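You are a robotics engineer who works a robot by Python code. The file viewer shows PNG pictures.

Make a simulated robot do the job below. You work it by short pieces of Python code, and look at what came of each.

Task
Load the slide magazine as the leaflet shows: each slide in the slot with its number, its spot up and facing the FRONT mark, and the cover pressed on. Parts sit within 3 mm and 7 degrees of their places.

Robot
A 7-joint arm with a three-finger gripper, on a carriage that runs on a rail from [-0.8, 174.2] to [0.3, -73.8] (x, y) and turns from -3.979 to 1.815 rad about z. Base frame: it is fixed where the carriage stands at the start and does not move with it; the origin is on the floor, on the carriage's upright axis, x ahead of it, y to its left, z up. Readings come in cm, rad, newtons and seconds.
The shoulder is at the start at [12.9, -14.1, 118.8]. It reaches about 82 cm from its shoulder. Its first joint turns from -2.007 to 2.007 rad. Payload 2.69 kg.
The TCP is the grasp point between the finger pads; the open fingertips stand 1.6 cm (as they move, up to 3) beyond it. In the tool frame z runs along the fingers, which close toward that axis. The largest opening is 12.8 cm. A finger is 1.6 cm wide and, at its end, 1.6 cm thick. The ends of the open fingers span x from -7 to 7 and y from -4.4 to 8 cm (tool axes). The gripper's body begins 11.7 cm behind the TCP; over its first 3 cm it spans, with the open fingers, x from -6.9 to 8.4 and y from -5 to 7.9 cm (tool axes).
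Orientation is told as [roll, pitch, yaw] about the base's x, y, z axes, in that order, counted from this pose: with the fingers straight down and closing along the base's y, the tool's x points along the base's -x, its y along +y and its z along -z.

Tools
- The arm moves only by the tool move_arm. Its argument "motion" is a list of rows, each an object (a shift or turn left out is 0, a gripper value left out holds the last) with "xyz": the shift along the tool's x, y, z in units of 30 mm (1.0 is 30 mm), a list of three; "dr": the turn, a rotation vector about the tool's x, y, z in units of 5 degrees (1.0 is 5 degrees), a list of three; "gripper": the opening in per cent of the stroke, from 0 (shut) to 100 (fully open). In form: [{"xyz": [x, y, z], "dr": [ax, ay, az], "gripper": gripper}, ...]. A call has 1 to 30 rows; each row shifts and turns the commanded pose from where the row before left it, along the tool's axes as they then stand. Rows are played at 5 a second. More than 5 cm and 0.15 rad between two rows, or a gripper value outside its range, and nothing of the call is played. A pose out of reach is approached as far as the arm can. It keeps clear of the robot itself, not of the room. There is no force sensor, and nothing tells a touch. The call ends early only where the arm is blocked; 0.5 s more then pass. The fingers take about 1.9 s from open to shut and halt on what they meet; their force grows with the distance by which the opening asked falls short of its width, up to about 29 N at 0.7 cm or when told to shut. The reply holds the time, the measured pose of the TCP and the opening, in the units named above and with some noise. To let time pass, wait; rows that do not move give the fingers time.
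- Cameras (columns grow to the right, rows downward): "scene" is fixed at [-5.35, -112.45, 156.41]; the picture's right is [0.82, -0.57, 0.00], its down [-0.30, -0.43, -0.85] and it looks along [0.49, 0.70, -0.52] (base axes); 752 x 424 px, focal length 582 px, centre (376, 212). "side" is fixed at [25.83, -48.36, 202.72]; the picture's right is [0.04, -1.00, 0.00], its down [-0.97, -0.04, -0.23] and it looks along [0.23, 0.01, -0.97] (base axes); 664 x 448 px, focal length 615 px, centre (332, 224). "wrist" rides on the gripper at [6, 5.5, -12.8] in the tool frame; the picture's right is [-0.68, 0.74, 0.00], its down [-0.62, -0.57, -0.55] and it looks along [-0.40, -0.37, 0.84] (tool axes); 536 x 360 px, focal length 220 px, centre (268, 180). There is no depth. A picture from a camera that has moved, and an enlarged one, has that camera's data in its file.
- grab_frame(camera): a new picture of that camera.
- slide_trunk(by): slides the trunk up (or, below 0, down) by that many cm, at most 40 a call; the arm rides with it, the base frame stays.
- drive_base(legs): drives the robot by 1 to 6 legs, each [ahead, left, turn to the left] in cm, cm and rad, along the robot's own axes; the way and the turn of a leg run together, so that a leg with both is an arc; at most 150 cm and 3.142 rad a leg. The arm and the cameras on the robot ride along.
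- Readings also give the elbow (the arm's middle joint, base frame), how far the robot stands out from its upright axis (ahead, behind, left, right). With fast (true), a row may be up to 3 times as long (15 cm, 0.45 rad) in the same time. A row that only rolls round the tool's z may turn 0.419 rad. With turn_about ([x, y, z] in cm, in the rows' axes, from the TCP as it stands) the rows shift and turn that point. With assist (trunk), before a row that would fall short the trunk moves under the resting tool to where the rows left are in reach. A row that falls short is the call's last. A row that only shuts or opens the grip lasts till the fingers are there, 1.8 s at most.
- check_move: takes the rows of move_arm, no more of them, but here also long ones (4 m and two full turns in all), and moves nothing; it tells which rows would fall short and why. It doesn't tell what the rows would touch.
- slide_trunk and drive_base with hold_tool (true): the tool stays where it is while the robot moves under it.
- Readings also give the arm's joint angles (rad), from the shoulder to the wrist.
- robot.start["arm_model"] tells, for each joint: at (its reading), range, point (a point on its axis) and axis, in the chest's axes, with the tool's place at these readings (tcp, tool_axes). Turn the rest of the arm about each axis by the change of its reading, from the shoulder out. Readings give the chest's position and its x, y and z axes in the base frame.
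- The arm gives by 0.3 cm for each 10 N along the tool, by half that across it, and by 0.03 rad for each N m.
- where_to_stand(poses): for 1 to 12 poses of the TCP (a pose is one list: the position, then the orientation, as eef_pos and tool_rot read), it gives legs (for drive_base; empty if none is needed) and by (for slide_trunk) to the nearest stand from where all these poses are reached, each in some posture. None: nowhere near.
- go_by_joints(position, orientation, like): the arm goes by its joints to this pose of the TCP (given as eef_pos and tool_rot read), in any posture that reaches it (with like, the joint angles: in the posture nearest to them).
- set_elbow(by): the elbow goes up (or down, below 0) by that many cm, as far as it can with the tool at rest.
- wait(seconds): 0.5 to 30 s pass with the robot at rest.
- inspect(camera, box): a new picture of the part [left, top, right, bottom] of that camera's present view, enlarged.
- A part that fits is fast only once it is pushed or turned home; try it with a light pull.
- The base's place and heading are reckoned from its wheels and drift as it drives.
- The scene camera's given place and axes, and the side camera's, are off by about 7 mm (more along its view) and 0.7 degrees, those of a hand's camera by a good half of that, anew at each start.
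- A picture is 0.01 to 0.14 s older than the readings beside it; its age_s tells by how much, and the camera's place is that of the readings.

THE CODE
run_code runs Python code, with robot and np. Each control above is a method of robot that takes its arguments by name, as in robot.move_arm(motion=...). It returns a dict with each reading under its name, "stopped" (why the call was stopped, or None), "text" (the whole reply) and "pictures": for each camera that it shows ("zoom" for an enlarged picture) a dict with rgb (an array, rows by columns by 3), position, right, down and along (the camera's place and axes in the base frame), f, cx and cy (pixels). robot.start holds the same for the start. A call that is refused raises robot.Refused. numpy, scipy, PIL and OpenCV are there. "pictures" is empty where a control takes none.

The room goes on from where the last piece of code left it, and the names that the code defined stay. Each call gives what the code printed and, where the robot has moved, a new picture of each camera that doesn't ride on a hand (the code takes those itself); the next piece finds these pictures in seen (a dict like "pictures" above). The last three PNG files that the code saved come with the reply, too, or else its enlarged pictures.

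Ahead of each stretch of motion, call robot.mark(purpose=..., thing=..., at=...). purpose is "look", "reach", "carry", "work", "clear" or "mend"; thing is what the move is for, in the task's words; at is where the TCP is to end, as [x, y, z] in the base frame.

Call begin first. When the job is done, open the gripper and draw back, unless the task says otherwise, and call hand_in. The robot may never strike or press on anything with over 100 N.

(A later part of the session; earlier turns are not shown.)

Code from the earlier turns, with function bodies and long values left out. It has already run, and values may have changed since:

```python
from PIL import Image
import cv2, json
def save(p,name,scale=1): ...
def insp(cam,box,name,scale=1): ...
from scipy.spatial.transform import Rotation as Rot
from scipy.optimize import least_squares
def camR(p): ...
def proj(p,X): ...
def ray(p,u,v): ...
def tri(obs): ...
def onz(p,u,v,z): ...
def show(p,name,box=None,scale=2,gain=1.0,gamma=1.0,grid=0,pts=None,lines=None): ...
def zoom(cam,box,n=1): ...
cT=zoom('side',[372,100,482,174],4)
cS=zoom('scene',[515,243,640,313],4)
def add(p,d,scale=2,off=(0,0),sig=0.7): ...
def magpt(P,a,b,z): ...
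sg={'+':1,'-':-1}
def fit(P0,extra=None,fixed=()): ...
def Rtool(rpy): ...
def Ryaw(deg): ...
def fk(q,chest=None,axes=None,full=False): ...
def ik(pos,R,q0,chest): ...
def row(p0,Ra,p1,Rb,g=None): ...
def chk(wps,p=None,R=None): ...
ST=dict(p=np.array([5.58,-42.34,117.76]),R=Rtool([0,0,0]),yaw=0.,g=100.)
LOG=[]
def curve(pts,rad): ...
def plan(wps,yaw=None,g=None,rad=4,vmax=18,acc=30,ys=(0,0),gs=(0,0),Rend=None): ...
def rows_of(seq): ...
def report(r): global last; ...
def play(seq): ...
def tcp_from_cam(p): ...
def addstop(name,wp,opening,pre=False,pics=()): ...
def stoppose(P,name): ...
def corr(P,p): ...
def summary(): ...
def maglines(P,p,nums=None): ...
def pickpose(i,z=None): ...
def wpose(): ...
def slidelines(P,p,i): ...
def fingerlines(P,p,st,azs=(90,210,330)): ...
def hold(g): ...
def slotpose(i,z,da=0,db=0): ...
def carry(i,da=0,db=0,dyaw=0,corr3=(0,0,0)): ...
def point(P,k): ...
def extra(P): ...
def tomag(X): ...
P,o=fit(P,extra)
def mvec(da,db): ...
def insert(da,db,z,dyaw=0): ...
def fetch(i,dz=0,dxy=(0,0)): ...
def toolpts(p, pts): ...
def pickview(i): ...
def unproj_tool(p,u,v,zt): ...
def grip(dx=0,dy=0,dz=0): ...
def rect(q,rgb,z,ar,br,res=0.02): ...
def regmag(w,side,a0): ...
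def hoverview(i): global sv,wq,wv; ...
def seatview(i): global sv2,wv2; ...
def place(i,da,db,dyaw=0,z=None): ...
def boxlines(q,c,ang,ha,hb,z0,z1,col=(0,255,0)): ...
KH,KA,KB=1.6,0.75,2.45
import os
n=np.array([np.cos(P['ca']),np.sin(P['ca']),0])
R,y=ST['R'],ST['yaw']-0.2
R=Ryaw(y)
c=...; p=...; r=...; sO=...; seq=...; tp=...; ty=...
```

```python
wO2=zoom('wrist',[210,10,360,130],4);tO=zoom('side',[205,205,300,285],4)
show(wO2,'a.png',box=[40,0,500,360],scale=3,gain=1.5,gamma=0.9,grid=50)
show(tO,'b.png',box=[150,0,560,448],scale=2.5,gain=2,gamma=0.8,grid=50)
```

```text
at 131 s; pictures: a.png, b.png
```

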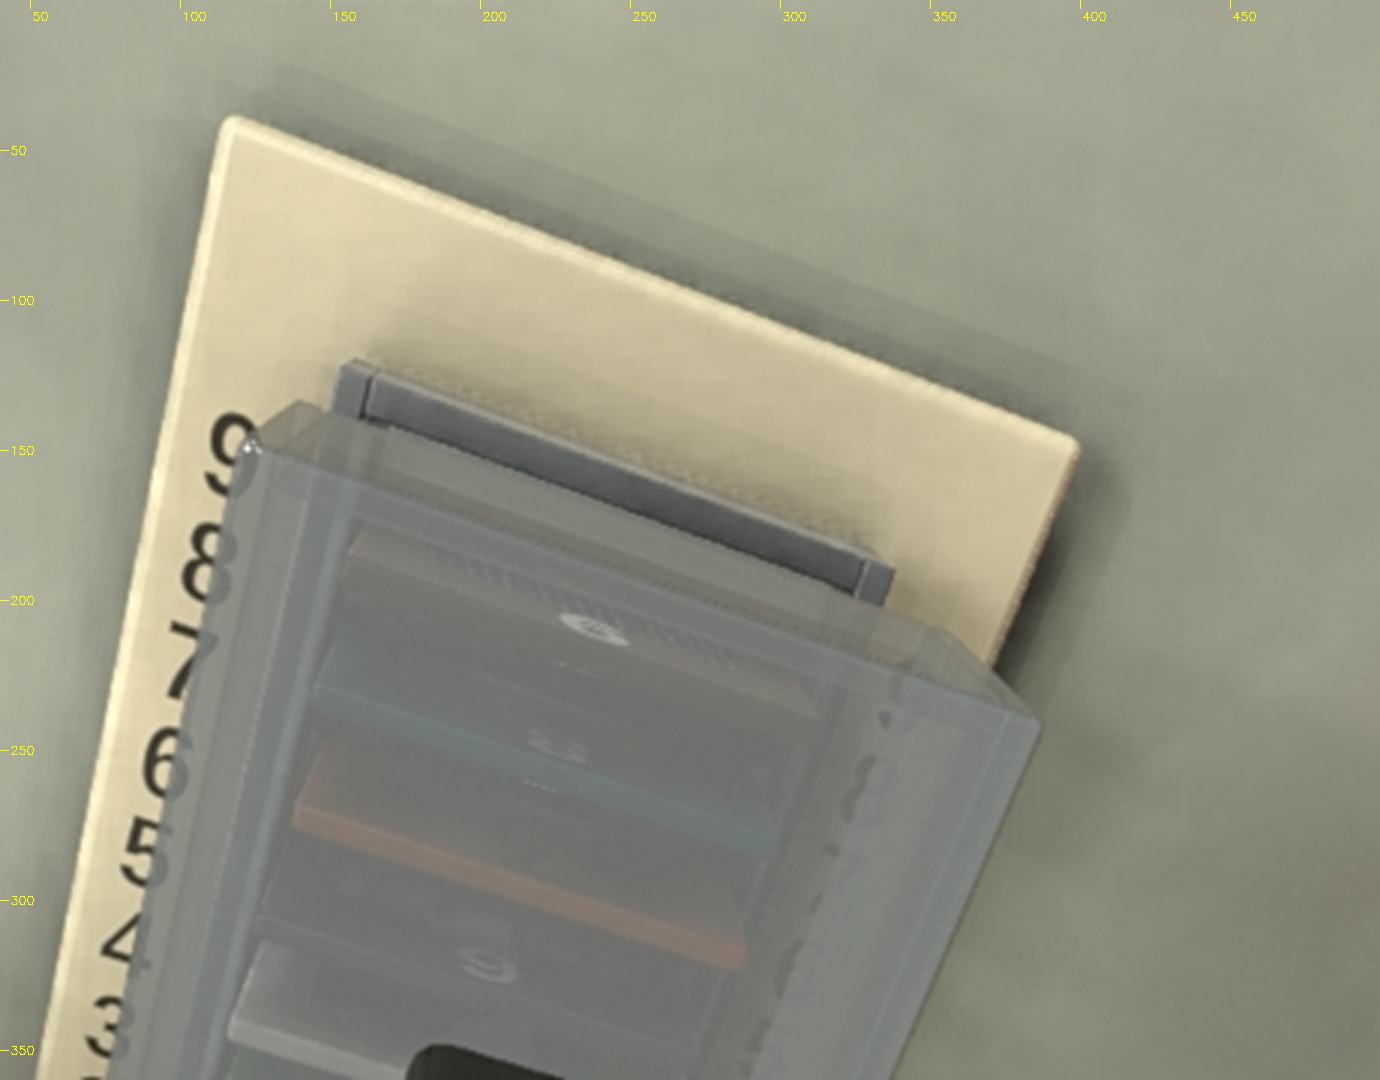

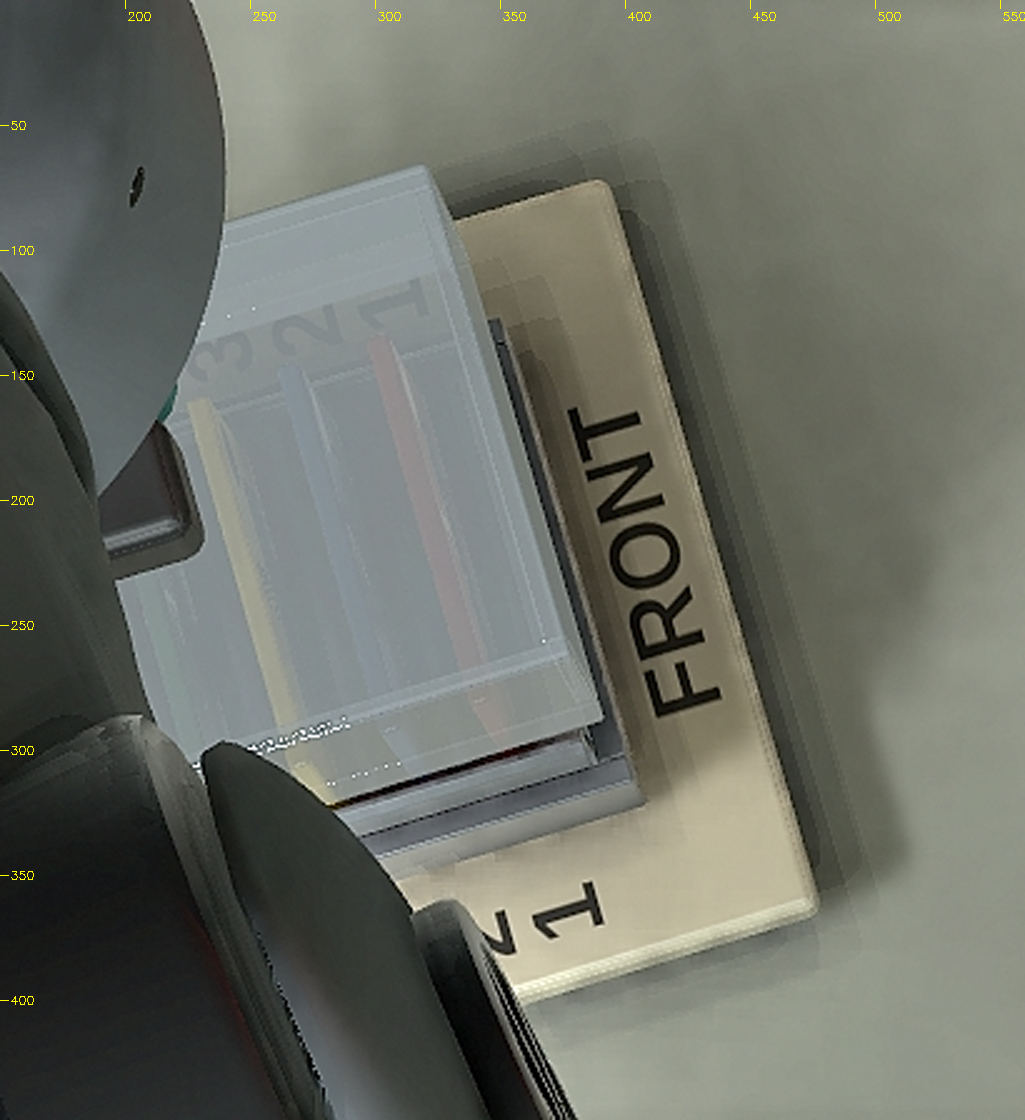

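```python
CH=P['zCT']-P['zCB']
def coverpt(x,k):
    v=np.array([sg[k[1]]*(P['Cb']+x[6]),sg[k[2]]*(P['Ca']+x[6]),CH if k[0]=='T' else 0.]);v=Rot.from_rotvec(x[3:6]).apply(v)+x[:3]
    return magpt(P,*v)
def fitcover(views,z0):
    Q=[corr(P,{k:v for k,v in p.items() if k!='stop'}) for p,*_ in views]
    def cam(j,x):
        q=dict(Q[j]);d=x[7+3*j:10+3*j]
        if q['cam']=='wrist': q['position']=q['position']+d
        else: q['cx']=q['cx']+d[0]*10;q['cy']=q['cy']+d[1]*10
        return q
    def res(x):
        r=[]
        for j,(p,sc,off,obs) in enumerate(views):
            q=cam(j,x)
            for k,(u,v) in obs.items():
                X=point(P,k) if k[0]=='m' else coverpt(x,k)
                r+=list(proj(q,X)[0]-[u/sc+off[0],v/sc+off[1]])
            r+=list(x[7+3*j:10+3*j]/0.12)
        return np.array(r+[x[6]/0.03])
    o=least_squares(res,np.r_[0,0,z0,0,0,0,0,np.zeros(3*len(views))],loss='soft_l1')
    C=np.linalg.inv(o.jac.T@o.jac)
    print('cover a,b,rim z',o.x[:3],'rot',o.x[3:6],'size',round(o.x[6],3),'rms',np.sqrt(np.mean(o.fun**2)).round(2),'sd',np.sqrt(np.diag(C))[:6]);print(o.x[7:])
    return o.x
xc=fitcover([(sO,2.5,(130,0),{'T--':(132,226),'T-+':(396,60),'T++':(1043,286),'T+-':(795,467),'B--':(144,458),'B+-':(797,709),'B++':(1040,521),'mL--':(155,685),'mL+-':(795,936),'mL++':(1038,745),'mB+-':(795,1032)}),
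 (wO2,3,(40,0),{'T--':(248,443),'T-+':(1043,722),'B--':(299,400),'B-+':(938,626),'mL--':(343,368),'mL-+':(894,571),'mP--':(226,116),'mP-+':(1081,443)}),
 (tO,2.5,(150,0),{'T++':(425,165),'B+-':(604,721),'T+-':(575,640),'mL++':(499,319),'mL+-':(638,783),'mB+-':(647,801)})],96.7)
```

```text
cover a,b,rim z [ 0.061 -0.032 96.797] rot [-0.009  0.006  0.005] size -0.005 rms 0.97 sd [0.02  0.025 0.04  0.005 0.003 0.003]
[ 0.005 -0.051  0.     0.035  0.009  0.129  0.056  0.105  0.   ]
at 131 s; pictures: none, as the robot has not moved
```

```python
def lower(da,db,z,drot=(0,0,0),step=0.55,g=None):
    p=ST['p']+mvec(da,db);w=mvec(drot[0],drot[1])+[0,0,drot[2]];R=Rot.from_rotvec(w).as_matrix()@ST['R'];y=ST['yaw']+np.degrees(drot[2]);z0=p[2];seq=[]
    n=max(3,int(np.ceil(abs(z0-z)/step))+1)
    for k in range(1,n+1):
        u=k/n;u=u*u*(3-2*u);seq.append((np.array([p[0],p[1],z0+(z-z0)*u]),R,y,ST['g'] if g is None else g))
    return seq
robot.mark(purpose='carry',thing='cover',at=[float(ST['p'][0]),float(ST['p'][1]),100.0])
r=play(lower(-0.08,0.0,101.2,(0.005,-0.004,-0.004)));wpose()
wP=zoom('wrist',[210,10,360,130],4);sP=zoom('scene',[290,195,415,265],4);tP=zoom('side',[205,205,300,285],4)
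show(wP,'a.png',box=[40,0,500,360],scale=3,gain=1.5,gamma=0.9,grid=50)
show(sP,'b.png',box=[130,0,630,424],scale=2.5,gain=2.4,gamma=0.8,grid=50)
show(tP,'c.png',box=[150,0,560,448],scale=2.5,gain=2,gamma=0.8,grid=50)
```

```text
t=132.3 pos=[47.15, -29.03, 101.21] rot=[-0.001, -0.001, -0.189] open=2.56 err=[-0.143  0.005  0.01 ] rerr=[ 0.001  0.005 -0.003] stop=None
  q=[-0.695, 0.192, 0.44, 2.035, -0.206, 0.775, 0.487] chest=[0.23, -54.5, 120.87]
  rest [ 47.055 -29.226 101.216] err [-0.238 -0.191  0.016] rerr [0.001 0.005 0.   ]
at 132 s; pictures: scene, side, a.png, b.png, c.png
```

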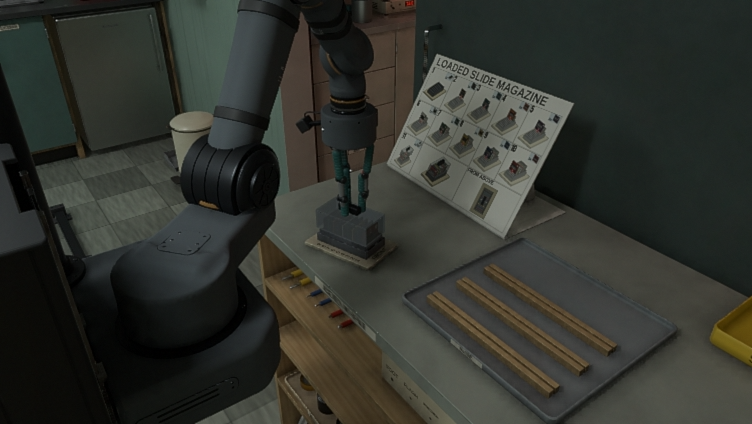

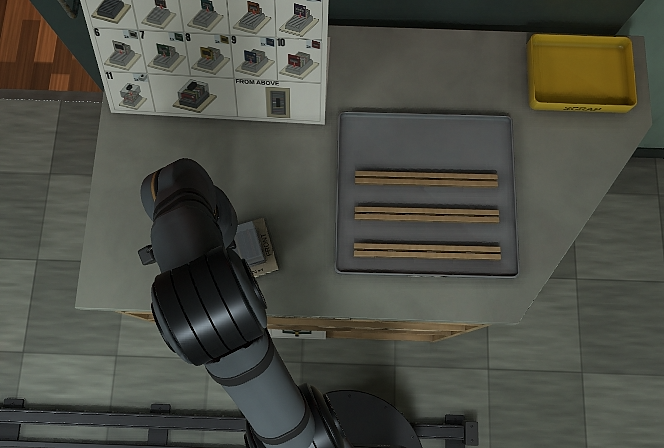

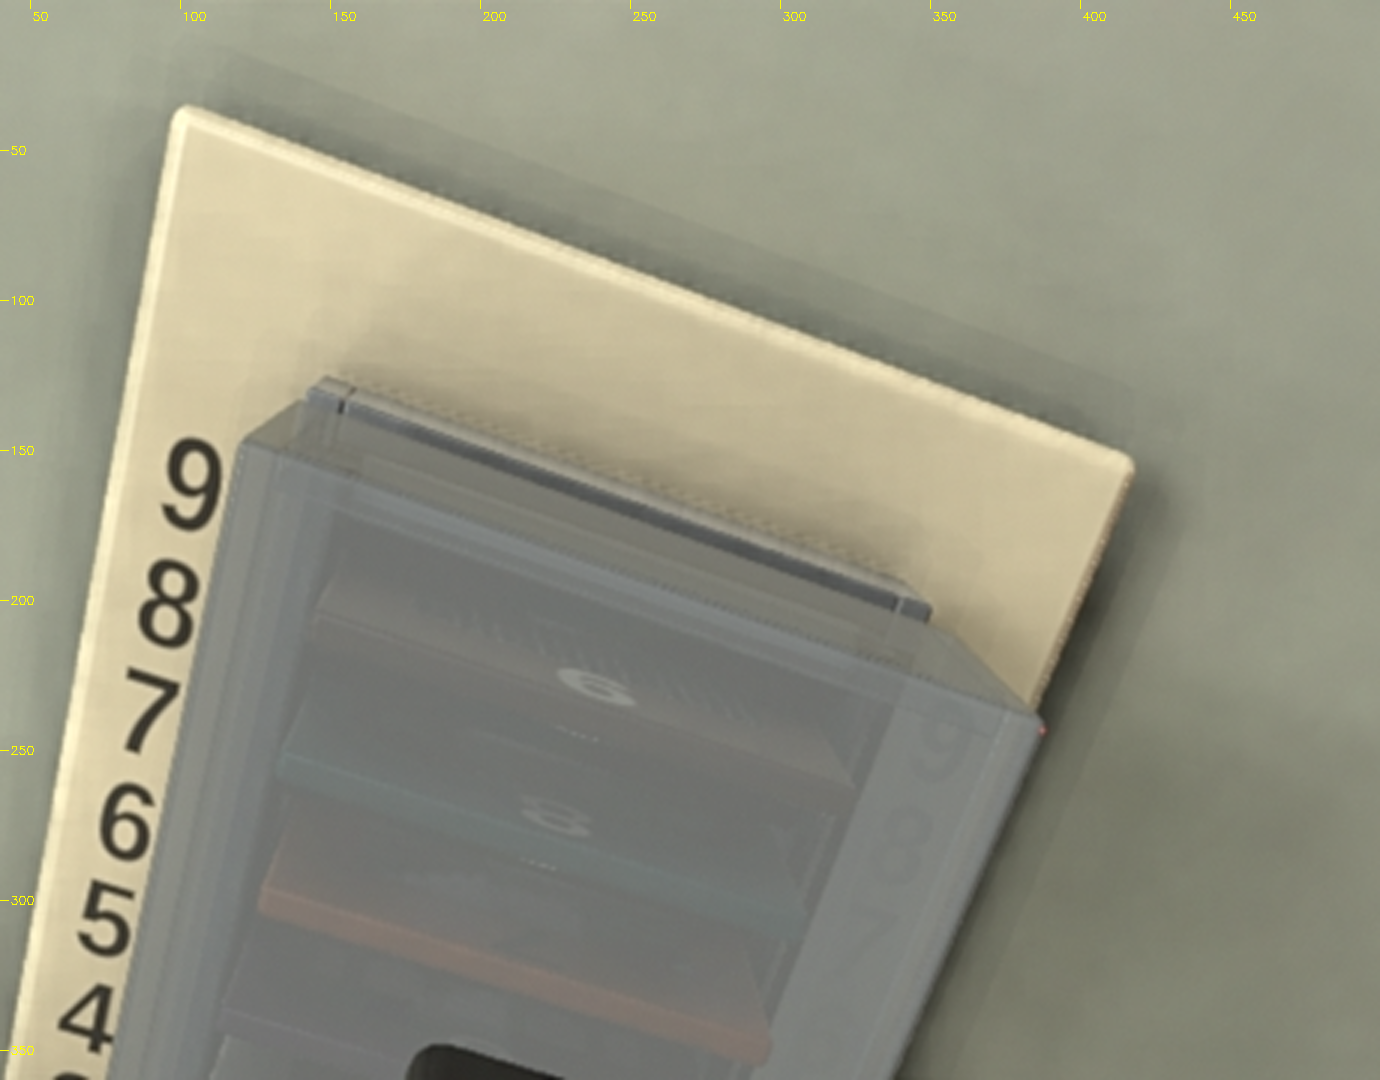

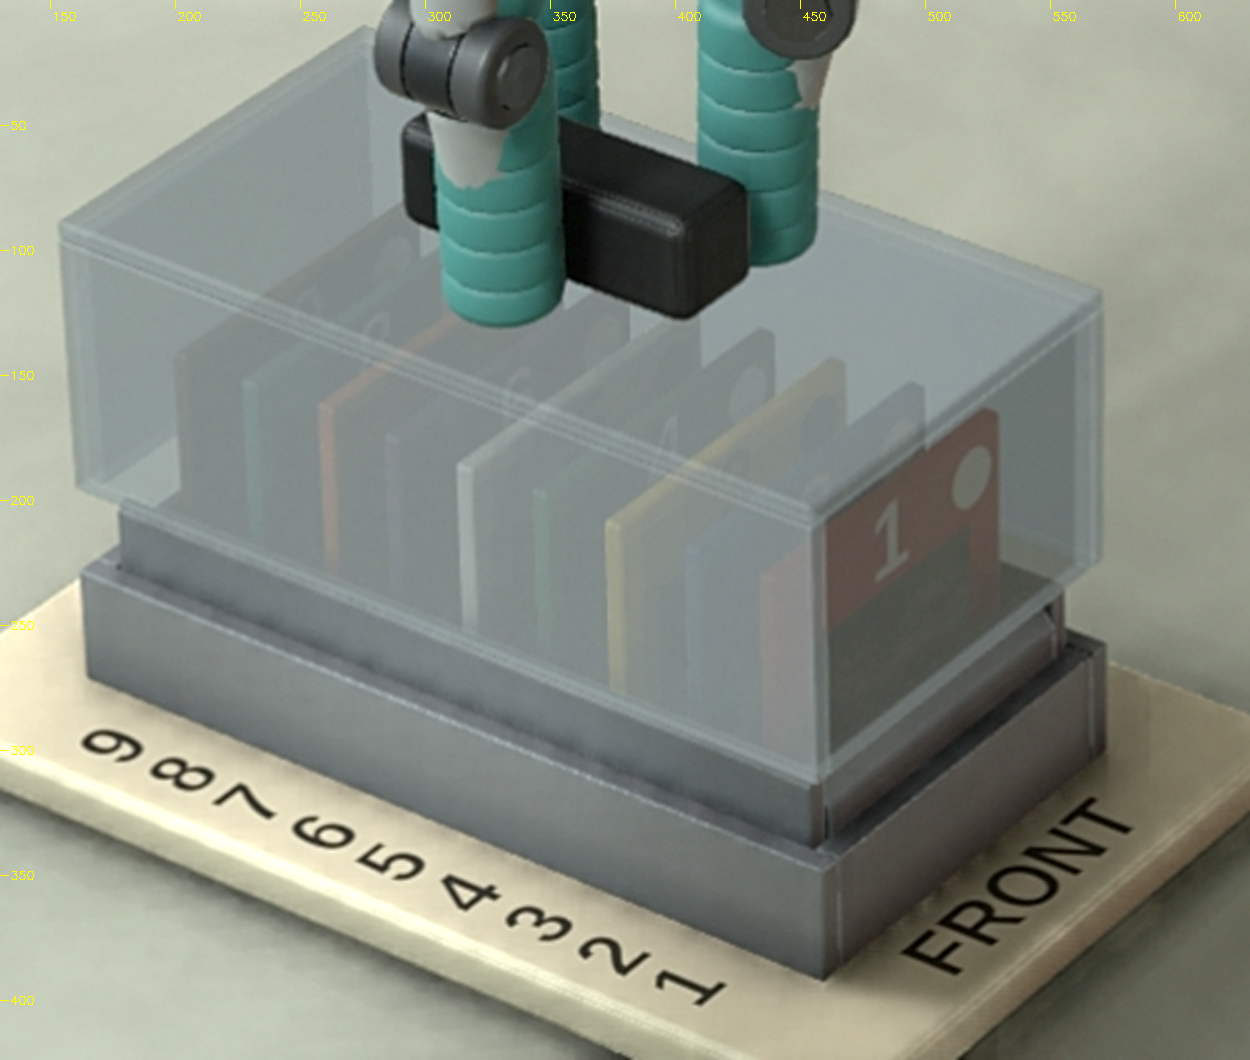

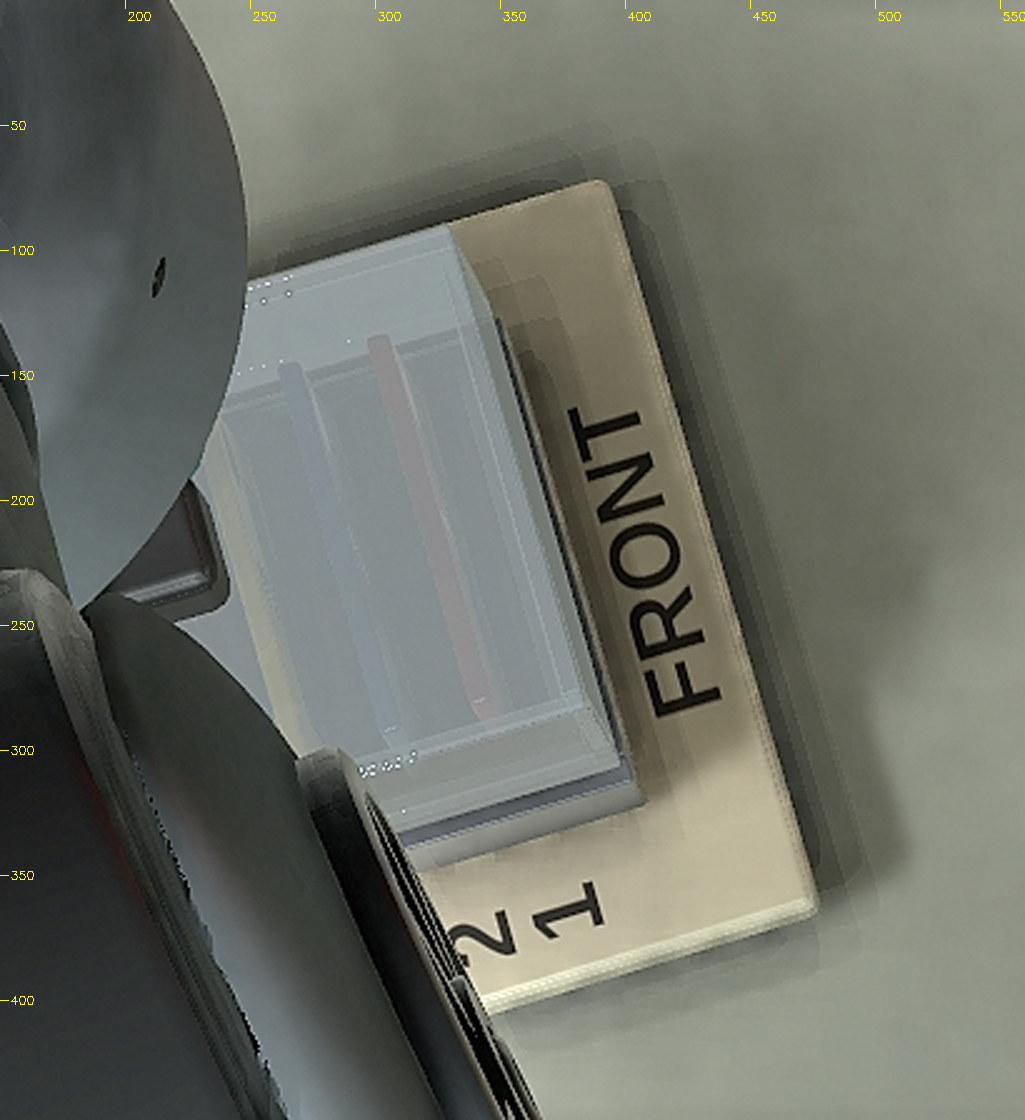

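```python
xc=fitcover([(sP,2.5,(130,0),{'T--':(59,222),'T-+':(363,26),'T++':(1103,293),'T+-':(817,507),'B--':(76,486),'B+-':(822,785),'B++':(1101,561),'mL--':(81,574),'mL+-':(824,867),'mL++':(1106,646),'mB+-':(824,981)}),
 (wP,3,(40,0),{'T--':(243,441),'T-+':(1045,724),'B--':(298,400),'B-+':(946,632),'mL--':(308,391),'mL-+':(933,608),'mP--':(178,105),'mP-+':(1136,462)}),
 (tP,2.5,(150,0),{'T++':(447,224),'B+-':(621,766),'T+-':(585,692),'mL++':(499,319),'mL+-':(638,783),'mB+-':(647,801)})],94)
```

```text
cover a,b,rim z [-0.011 -0.035 94.051] rot [-0.003 -0.001 -0.002] size -0.006 rms 0.81 sd [0.017 0.022 0.032 0.004 0.003 0.002]
[-0.007 -0.001 -0.     0.179  0.175  0.062  0.039  0.089  0.   ]
at 132 s; pictures: none, as the robot has not moved
```

```python
robot.mark(purpose='work',thing='cover',at=[float(ST['p'][0]),float(ST['p'][1]),99.85])
r=play(lower(0.01,0.03,99.65,step=0.3));wpose()
sQ=zoom('scene',[290,195,415,265],4);wQ=zoom('wrist',[210,10,360,130],4)
show(sQ,'b.png',box=[130,0,630,424],scale=2.5,gain=2.4,gamma=0.8,grid=50)
show(wQ,'a.png',box=[40,0,500,360],scale=2,gain=1.5,gamma=0.9,grid=50)
```

```text
t=133.9 pos=[47.27, -28.99, 99.92] rot=[-0.002, 0.001, -0.187] open=2.56 err=[-0.055  0.044  0.27 ] rerr=[ 0.     0.007 -0.001] stop=None
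  q=[-0.695, 0.195, 0.476, 2.04, -0.188, 0.728, 0.494] chest=[0.26, -54.56, 120.94]
  rest [ 47.238 -29.134  99.968] err [-0.087 -0.1    0.318] rerr [-0.001  0.008 -0.001]
at 134 s; pictures: scene, side, b.png, a.png
```

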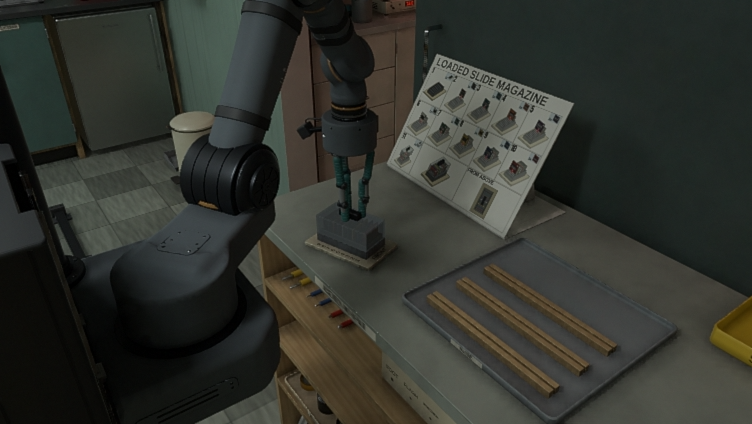

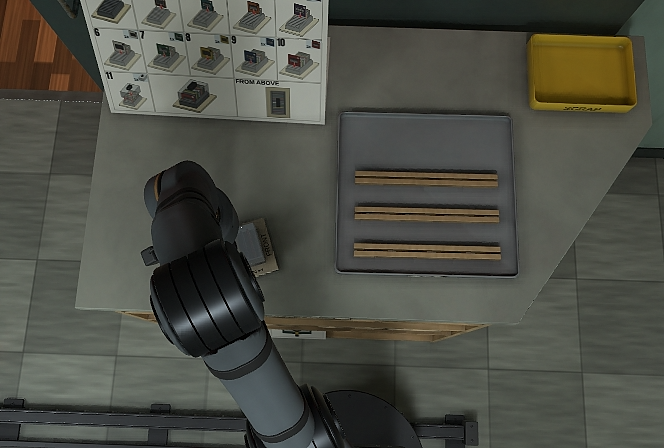

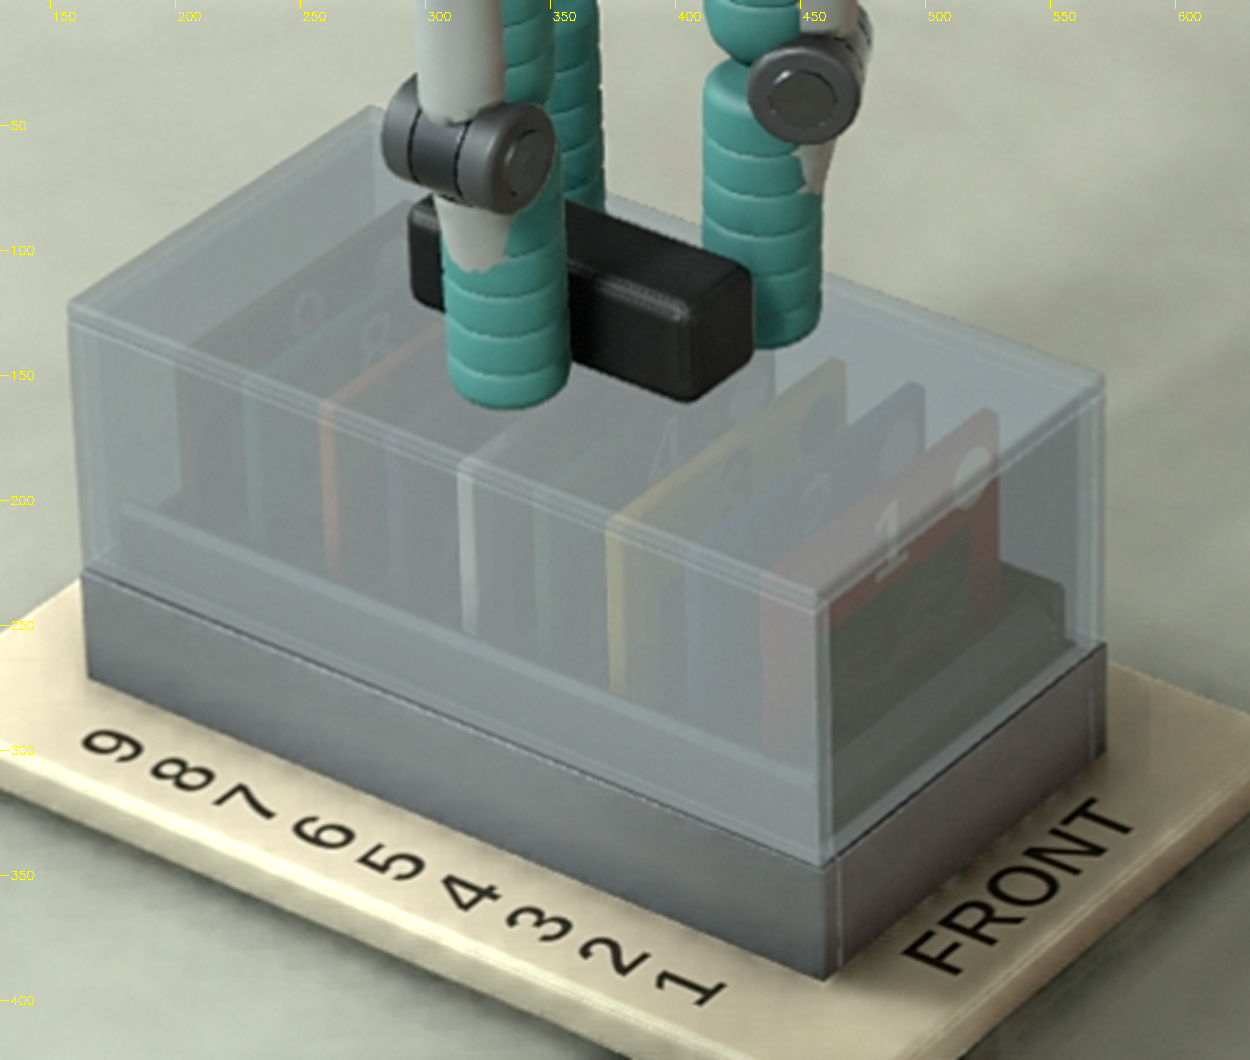

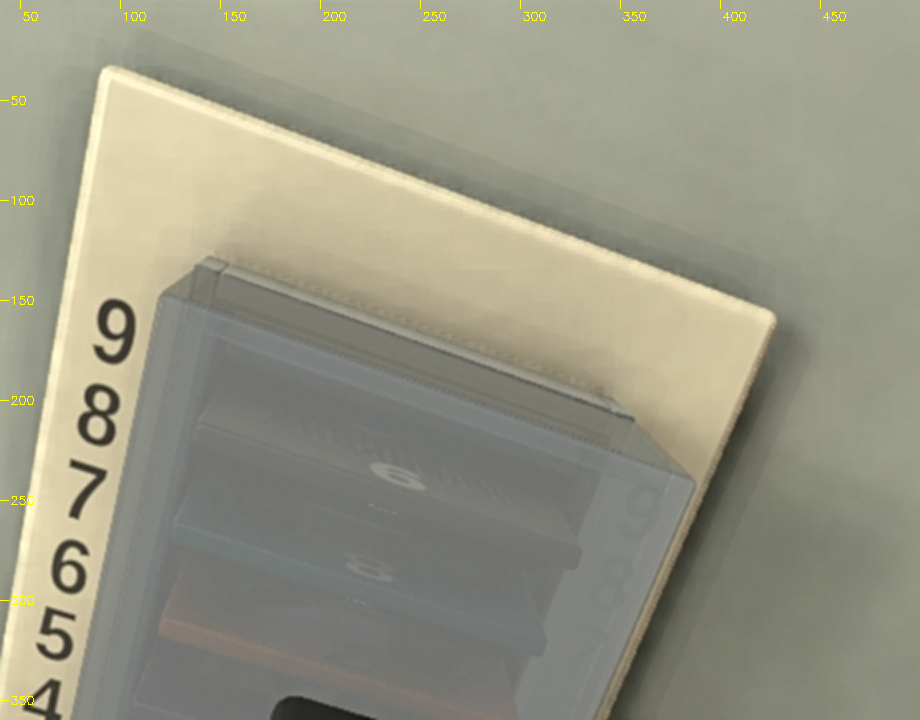

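```python
seq=lower(0,0,99.0,step=0.25);seq+=[seq[-1]]*2
r=play(seq);wpose()
sR=zoom('scene',[290,195,415,265],4)
show(sR,'b.png',box=[130,0,630,424],scale=2.5,gain=2.4,gamma=0.8,grid=50)
```

```text
t=135.2 pos=[47.27, -28.99, 99.92] rot=[0.0, -0.001, -0.187] open=2.56 err=[-0.055  0.044  0.92 ] rerr=[ 0.002  0.005 -0.001] stop=None
  q=[-0.695, 0.194, 0.48, 2.037, -0.188, 0.726, 0.496] chest=[0.17, -54.61, 120.84]
  rest [ 47.177 -28.984  99.939] err [-0.148  0.05   0.939] rerr [ 0.002  0.006 -0.002]
at 135 s; pictures: scene, side, b.png
```

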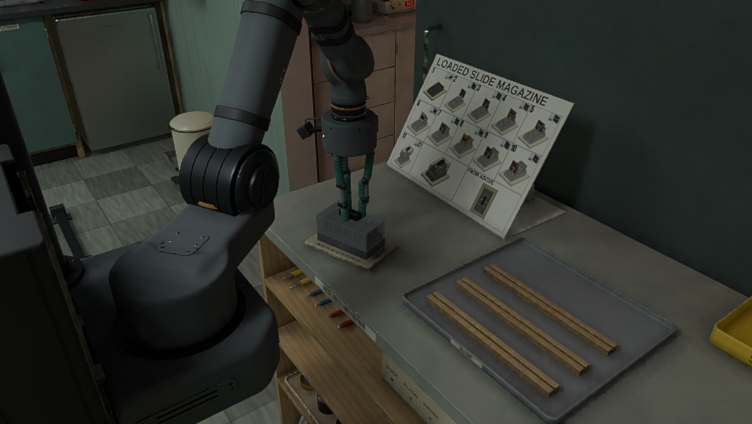

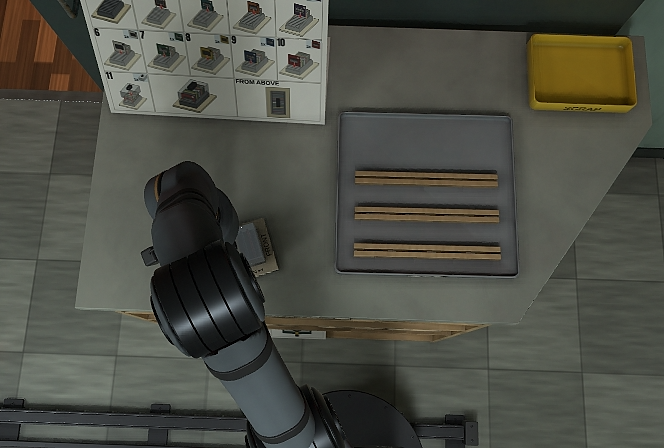

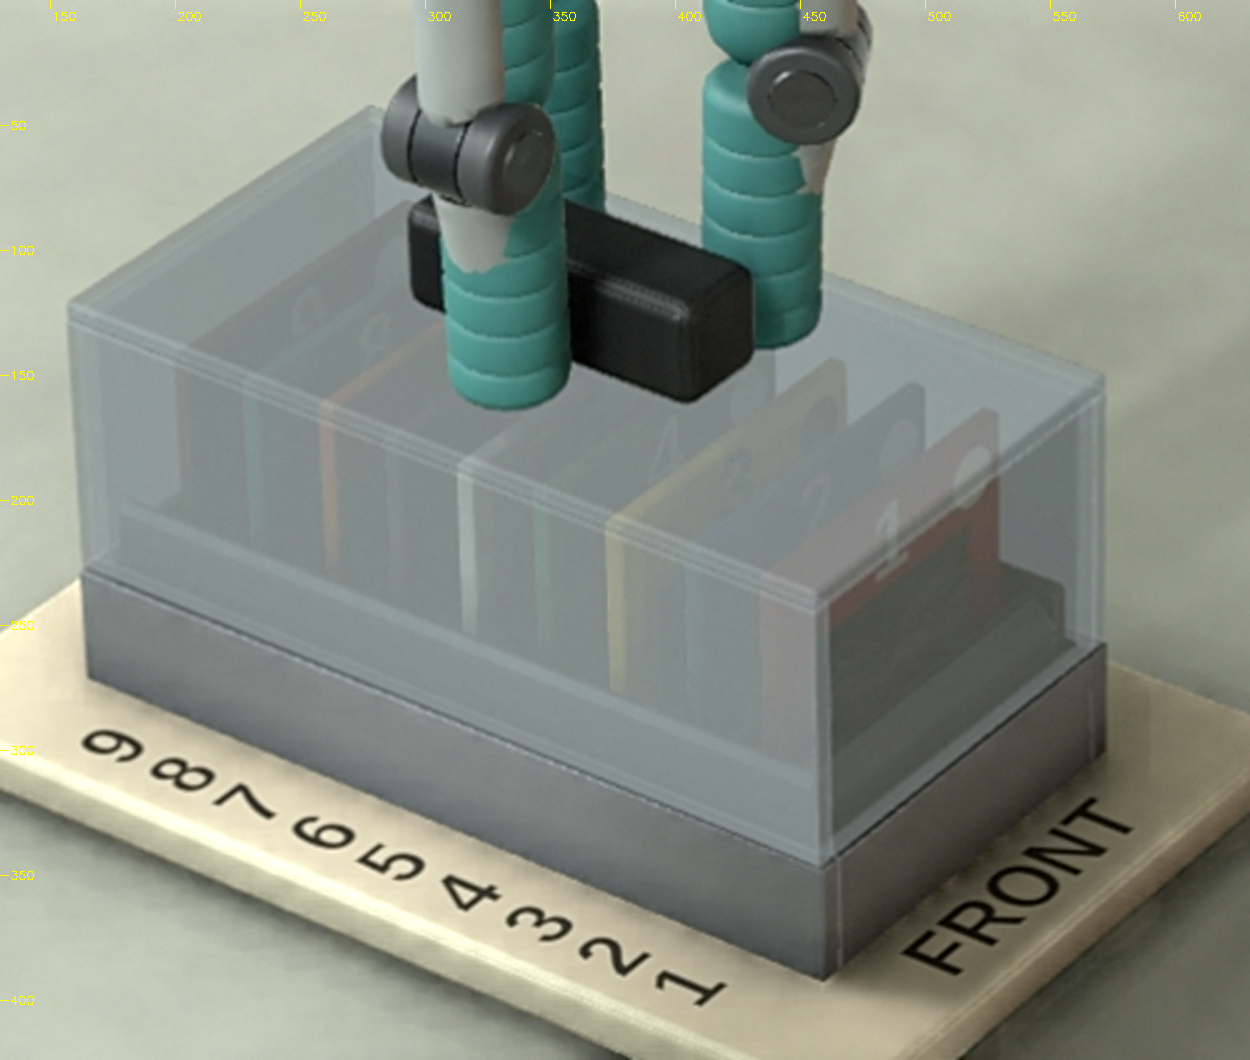

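```python
robot.mark(purpose='work',thing='cover',at=[float(ST['p'][0]),float(ST['p'][1]),100.1])
r=play(lower(0,0,100.12,step=0.25));wpose()
sS=zoom('scene',[290,195,415,265],4)
show(sS,'b.png',box=[130,0,630,424],scale=2.5,gain=2.4,gamma=0.8,grid=50)
def shift(A,B,box):
    l,t,r_,b=box;a=A['rgb'].mean(2).astype(np.float32);c=B['rgb'].mean(2).astype(np.float32)
    W=np.array([[1,0,l],[0,1,t]],np.float32)
    cc,W=cv2.findTransformECC(a[t:b,l:r_].copy(),c,W,cv2.MOTION_TRANSLATION,(3,100,1e-6),None,3);return np.round([W[0,2]-l,W[1,2]-t,cc],2)
BX={'knob':[370,85,440,170],'cover rear':[145,100,200,150],'cover front':[545,135,590,185],'numbers':[160,290,420,410],'front':[490,320,590,400]}
for k,b in BX.items(): print(k,shift(sR,sS,b),'(26 px = 1 cm up/down)')
```

```text
t=136.5 pos=[47.27, -28.99, 99.92] rot=[0.0, -0.001, -0.187] open=2.56 err=[-0.055  0.044 -0.2  ] rerr=[ 0.002  0.005 -0.001] stop=None
  q=[-0.695, 0.195, 0.469, 2.049, -0.188, 0.724, 0.496] chest=[0.32, -54.56, 120.93]
  rest [ 47.175 -28.986  99.939] err [-0.15   0.048 -0.181] rerr [ 0.002  0.006 -0.001]
knob [-0.03 -0.09  1.  ] (26 px = 1 cm up/down)
cover rear [ 0.07 -0.02  1.  ] (26 px = 1 cm up/down)
cover front [-0.04 -0.    1.  ] (26 px = 1 cm up/down)
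numbers [-0.02  0.01  1.  ] (26 px = 1 cm up/down)
front [0.02 0.01 1.  ] (26 px = 1 cm up/down)
at 137 s; pictures: scene, side, b.png
```

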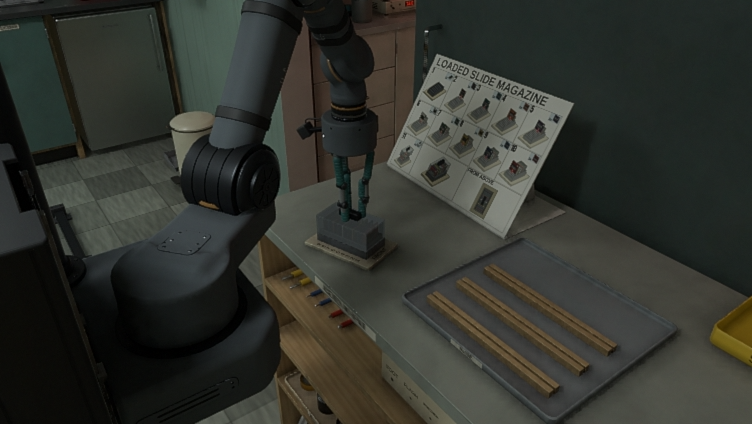

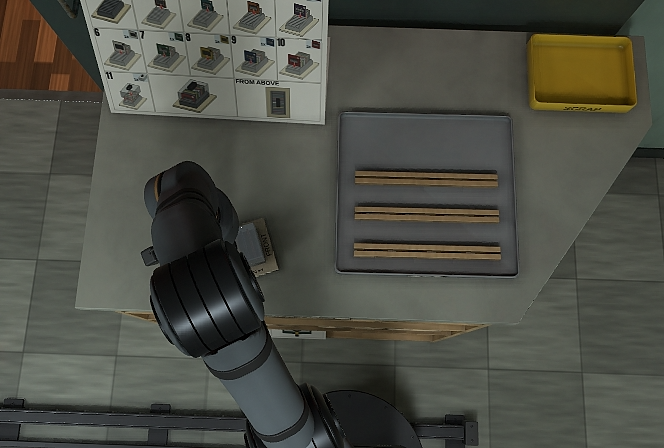

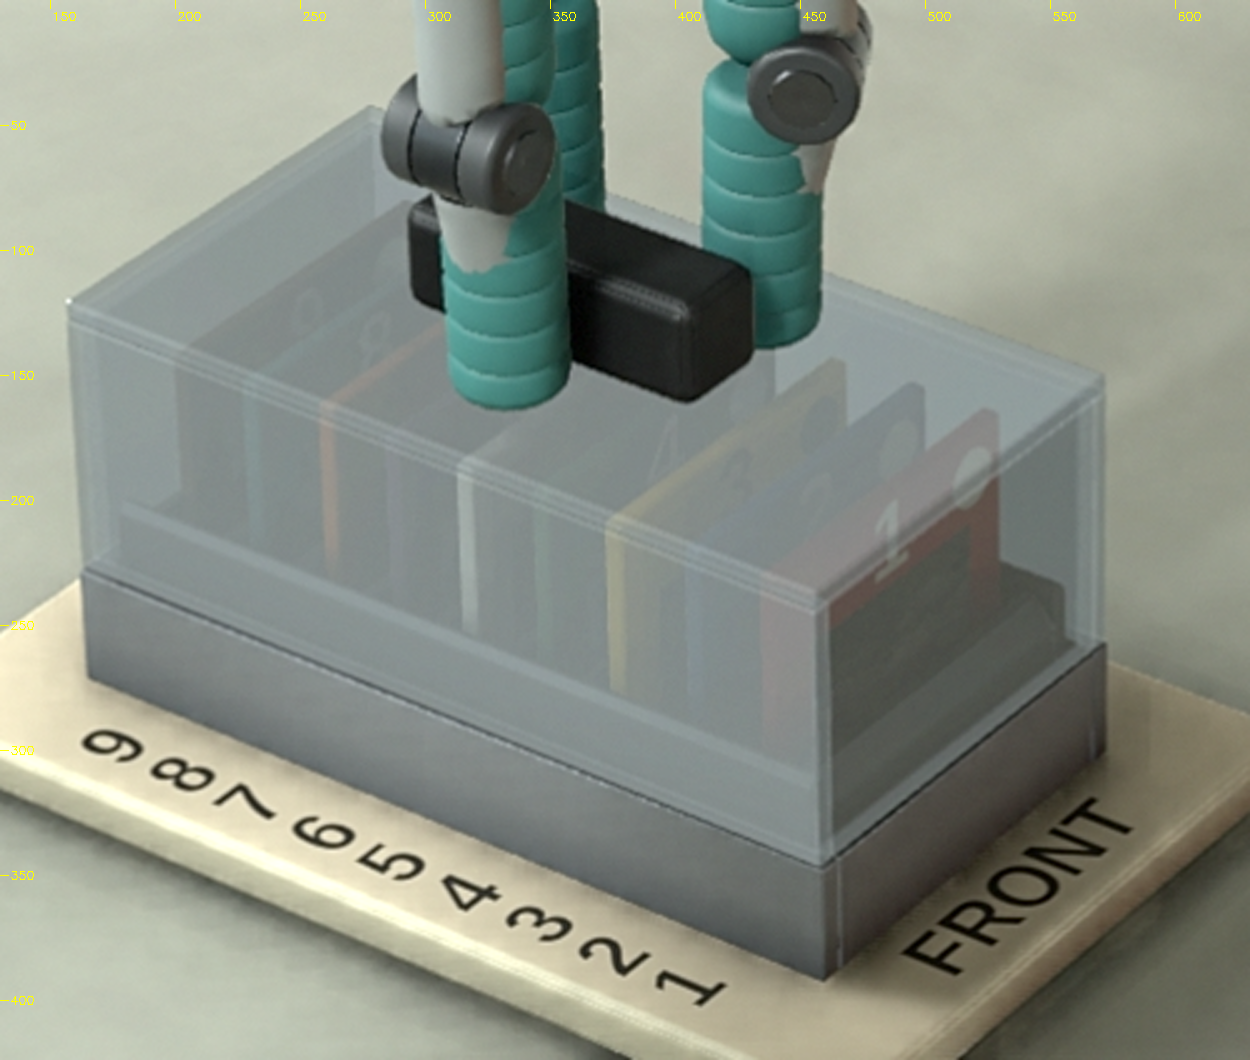

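```python
robot.mark(purpose='work',thing='cover',at=[float(ST['p'][0]),float(ST['p'][1]),100.28])
r=play(lower(0,0,100.28));wpose()
sU=zoom('scene',[290,195,415,265],4)
show(sU,'b.png',box=[130,0,630,424],scale=2.5,gain=2.4,gamma=0.8,grid=50)
for k,b in BX.items(): print(k,shift(sR,sU,b))
```

```text
t=137.3 pos=[47.11, -28.98, 100.25] rot=[-0.002, -0.003, -0.188] open=2.56 err=[-0.215  0.054 -0.03 ] rerr=[-0.     0.003 -0.002] stop=None
  q=[-0.696, 0.194, 0.463, 2.046, -0.195, 0.735, 0.501] chest=[0.3, -54.57, 120.96]
  rest [ 47.211 -29.044 100.311] err [-0.114 -0.01   0.031] rerr [ 0.001  0.006 -0.001]
knob [-1.9 -9.3  1. ]
cover rear [-1.85 -8.68  1.  ]
cover front [-1.58 -9.4   0.97]
numbers [-0.    0.02  0.98]
front [0.05 0.04 1.  ]
at 137 s; pictures: scene, side, b.png
```

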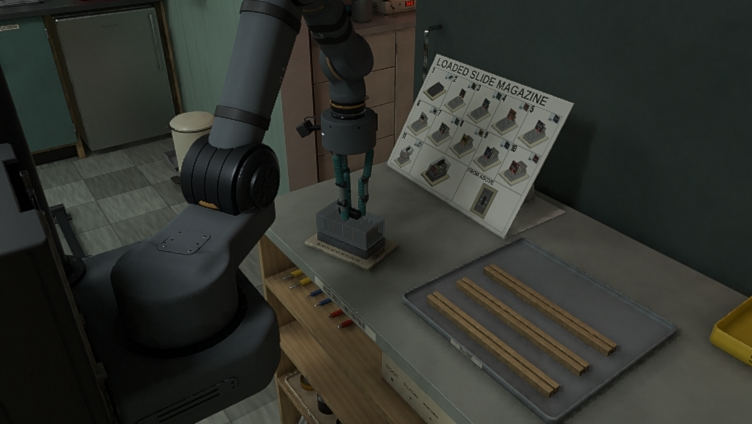

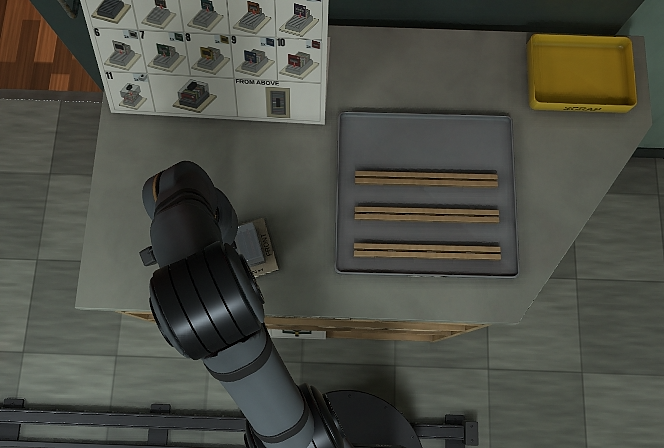

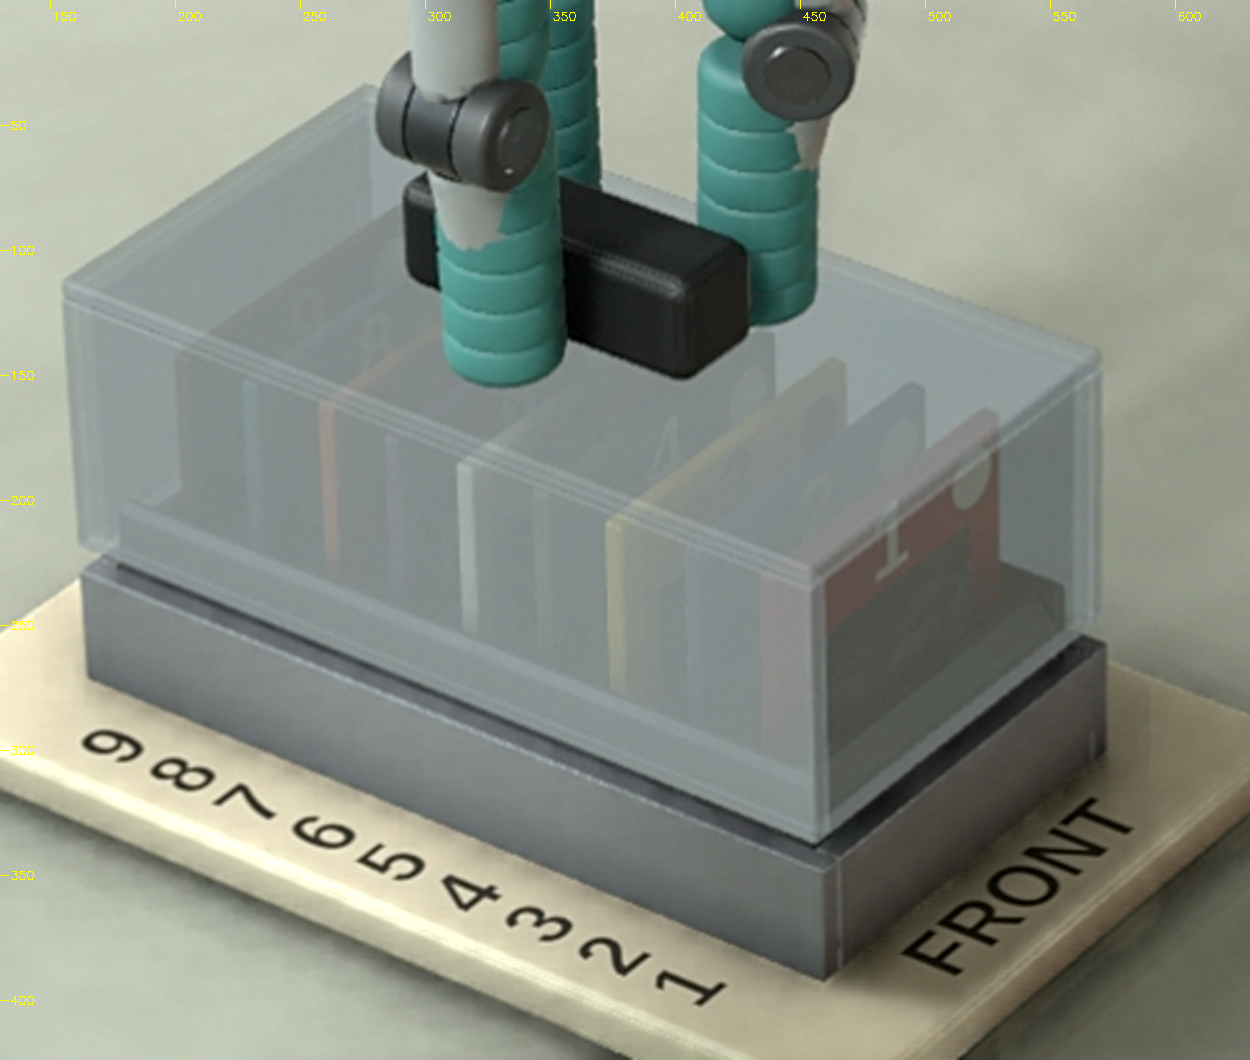

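```python
robot.mark(purpose='mend',thing='cover',at=[float(ST['p'][0]),float(ST['p'][1]),99.9])
seq=lower(0.03,0.03,98.95,step=0.25);seq+=[seq[-1]]*2
r=play(seq);wpose()
sV=zoom('scene',[290,195,415,265],4)
show(sV,'b.png',box=[130,0,630,424],scale=2.5,gain=2.4,gamma=0.8,grid=50)
for k,b in BX.items(): print(k,shift(sR,sV,b))
for c,Rc,d in LOG[-7:]:
    f=fk(d['joint angles'],np.array(d['chest position']),d['chest axes'])[0];print('cmd z',round(c[2],2),'tcp z',d['eef_pos'][2],'joint-model z',round(f[2],2))
```

```text
t=139.2 pos=[47.11, -29.0, 99.88] rot=[-0.001, 0.001, -0.188] open=2.56 err=[-0.253  0.052  0.93 ] rerr=[ 0.001  0.007 -0.002] stop=None
  q=[-0.693, 0.192, 0.482, 2.035, -0.19, 0.728, 0.496] chest=[0.04, -54.55, 120.78]
  rest [ 47.298 -29.116 100.022] err [-0.065 -0.063  1.072] rerr [0.001 0.007 0.   ]
knob [ 0.16 -0.03  1.  ]
cover rear [ 0.11 -0.02  1.  ]
cover front [0.08 0.01 1.  ]
numbers [0.08 0.04 1.  ]
front [0.14 0.04 1.  ]
cmd z 104.0 tcp z 103.99 joint-model z 104.01
cmd z 101.2 tcp z 101.21 joint-model z 101.21
cmd z 99.65 tcp z 99.92 joint-model z 100.05
cmd z 99.0 tcp z 99.92 joint-model z 99.94
cmd z 100.12 tcp z 99.92 joint-model z 100.07
cmd z 100.28 tcp z 100.25 joint-model z 100.35
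cmd z 98.95 tcp z 99.88 joint-model z 99.86
at 139 s; pictures: scene, side, b.png
```

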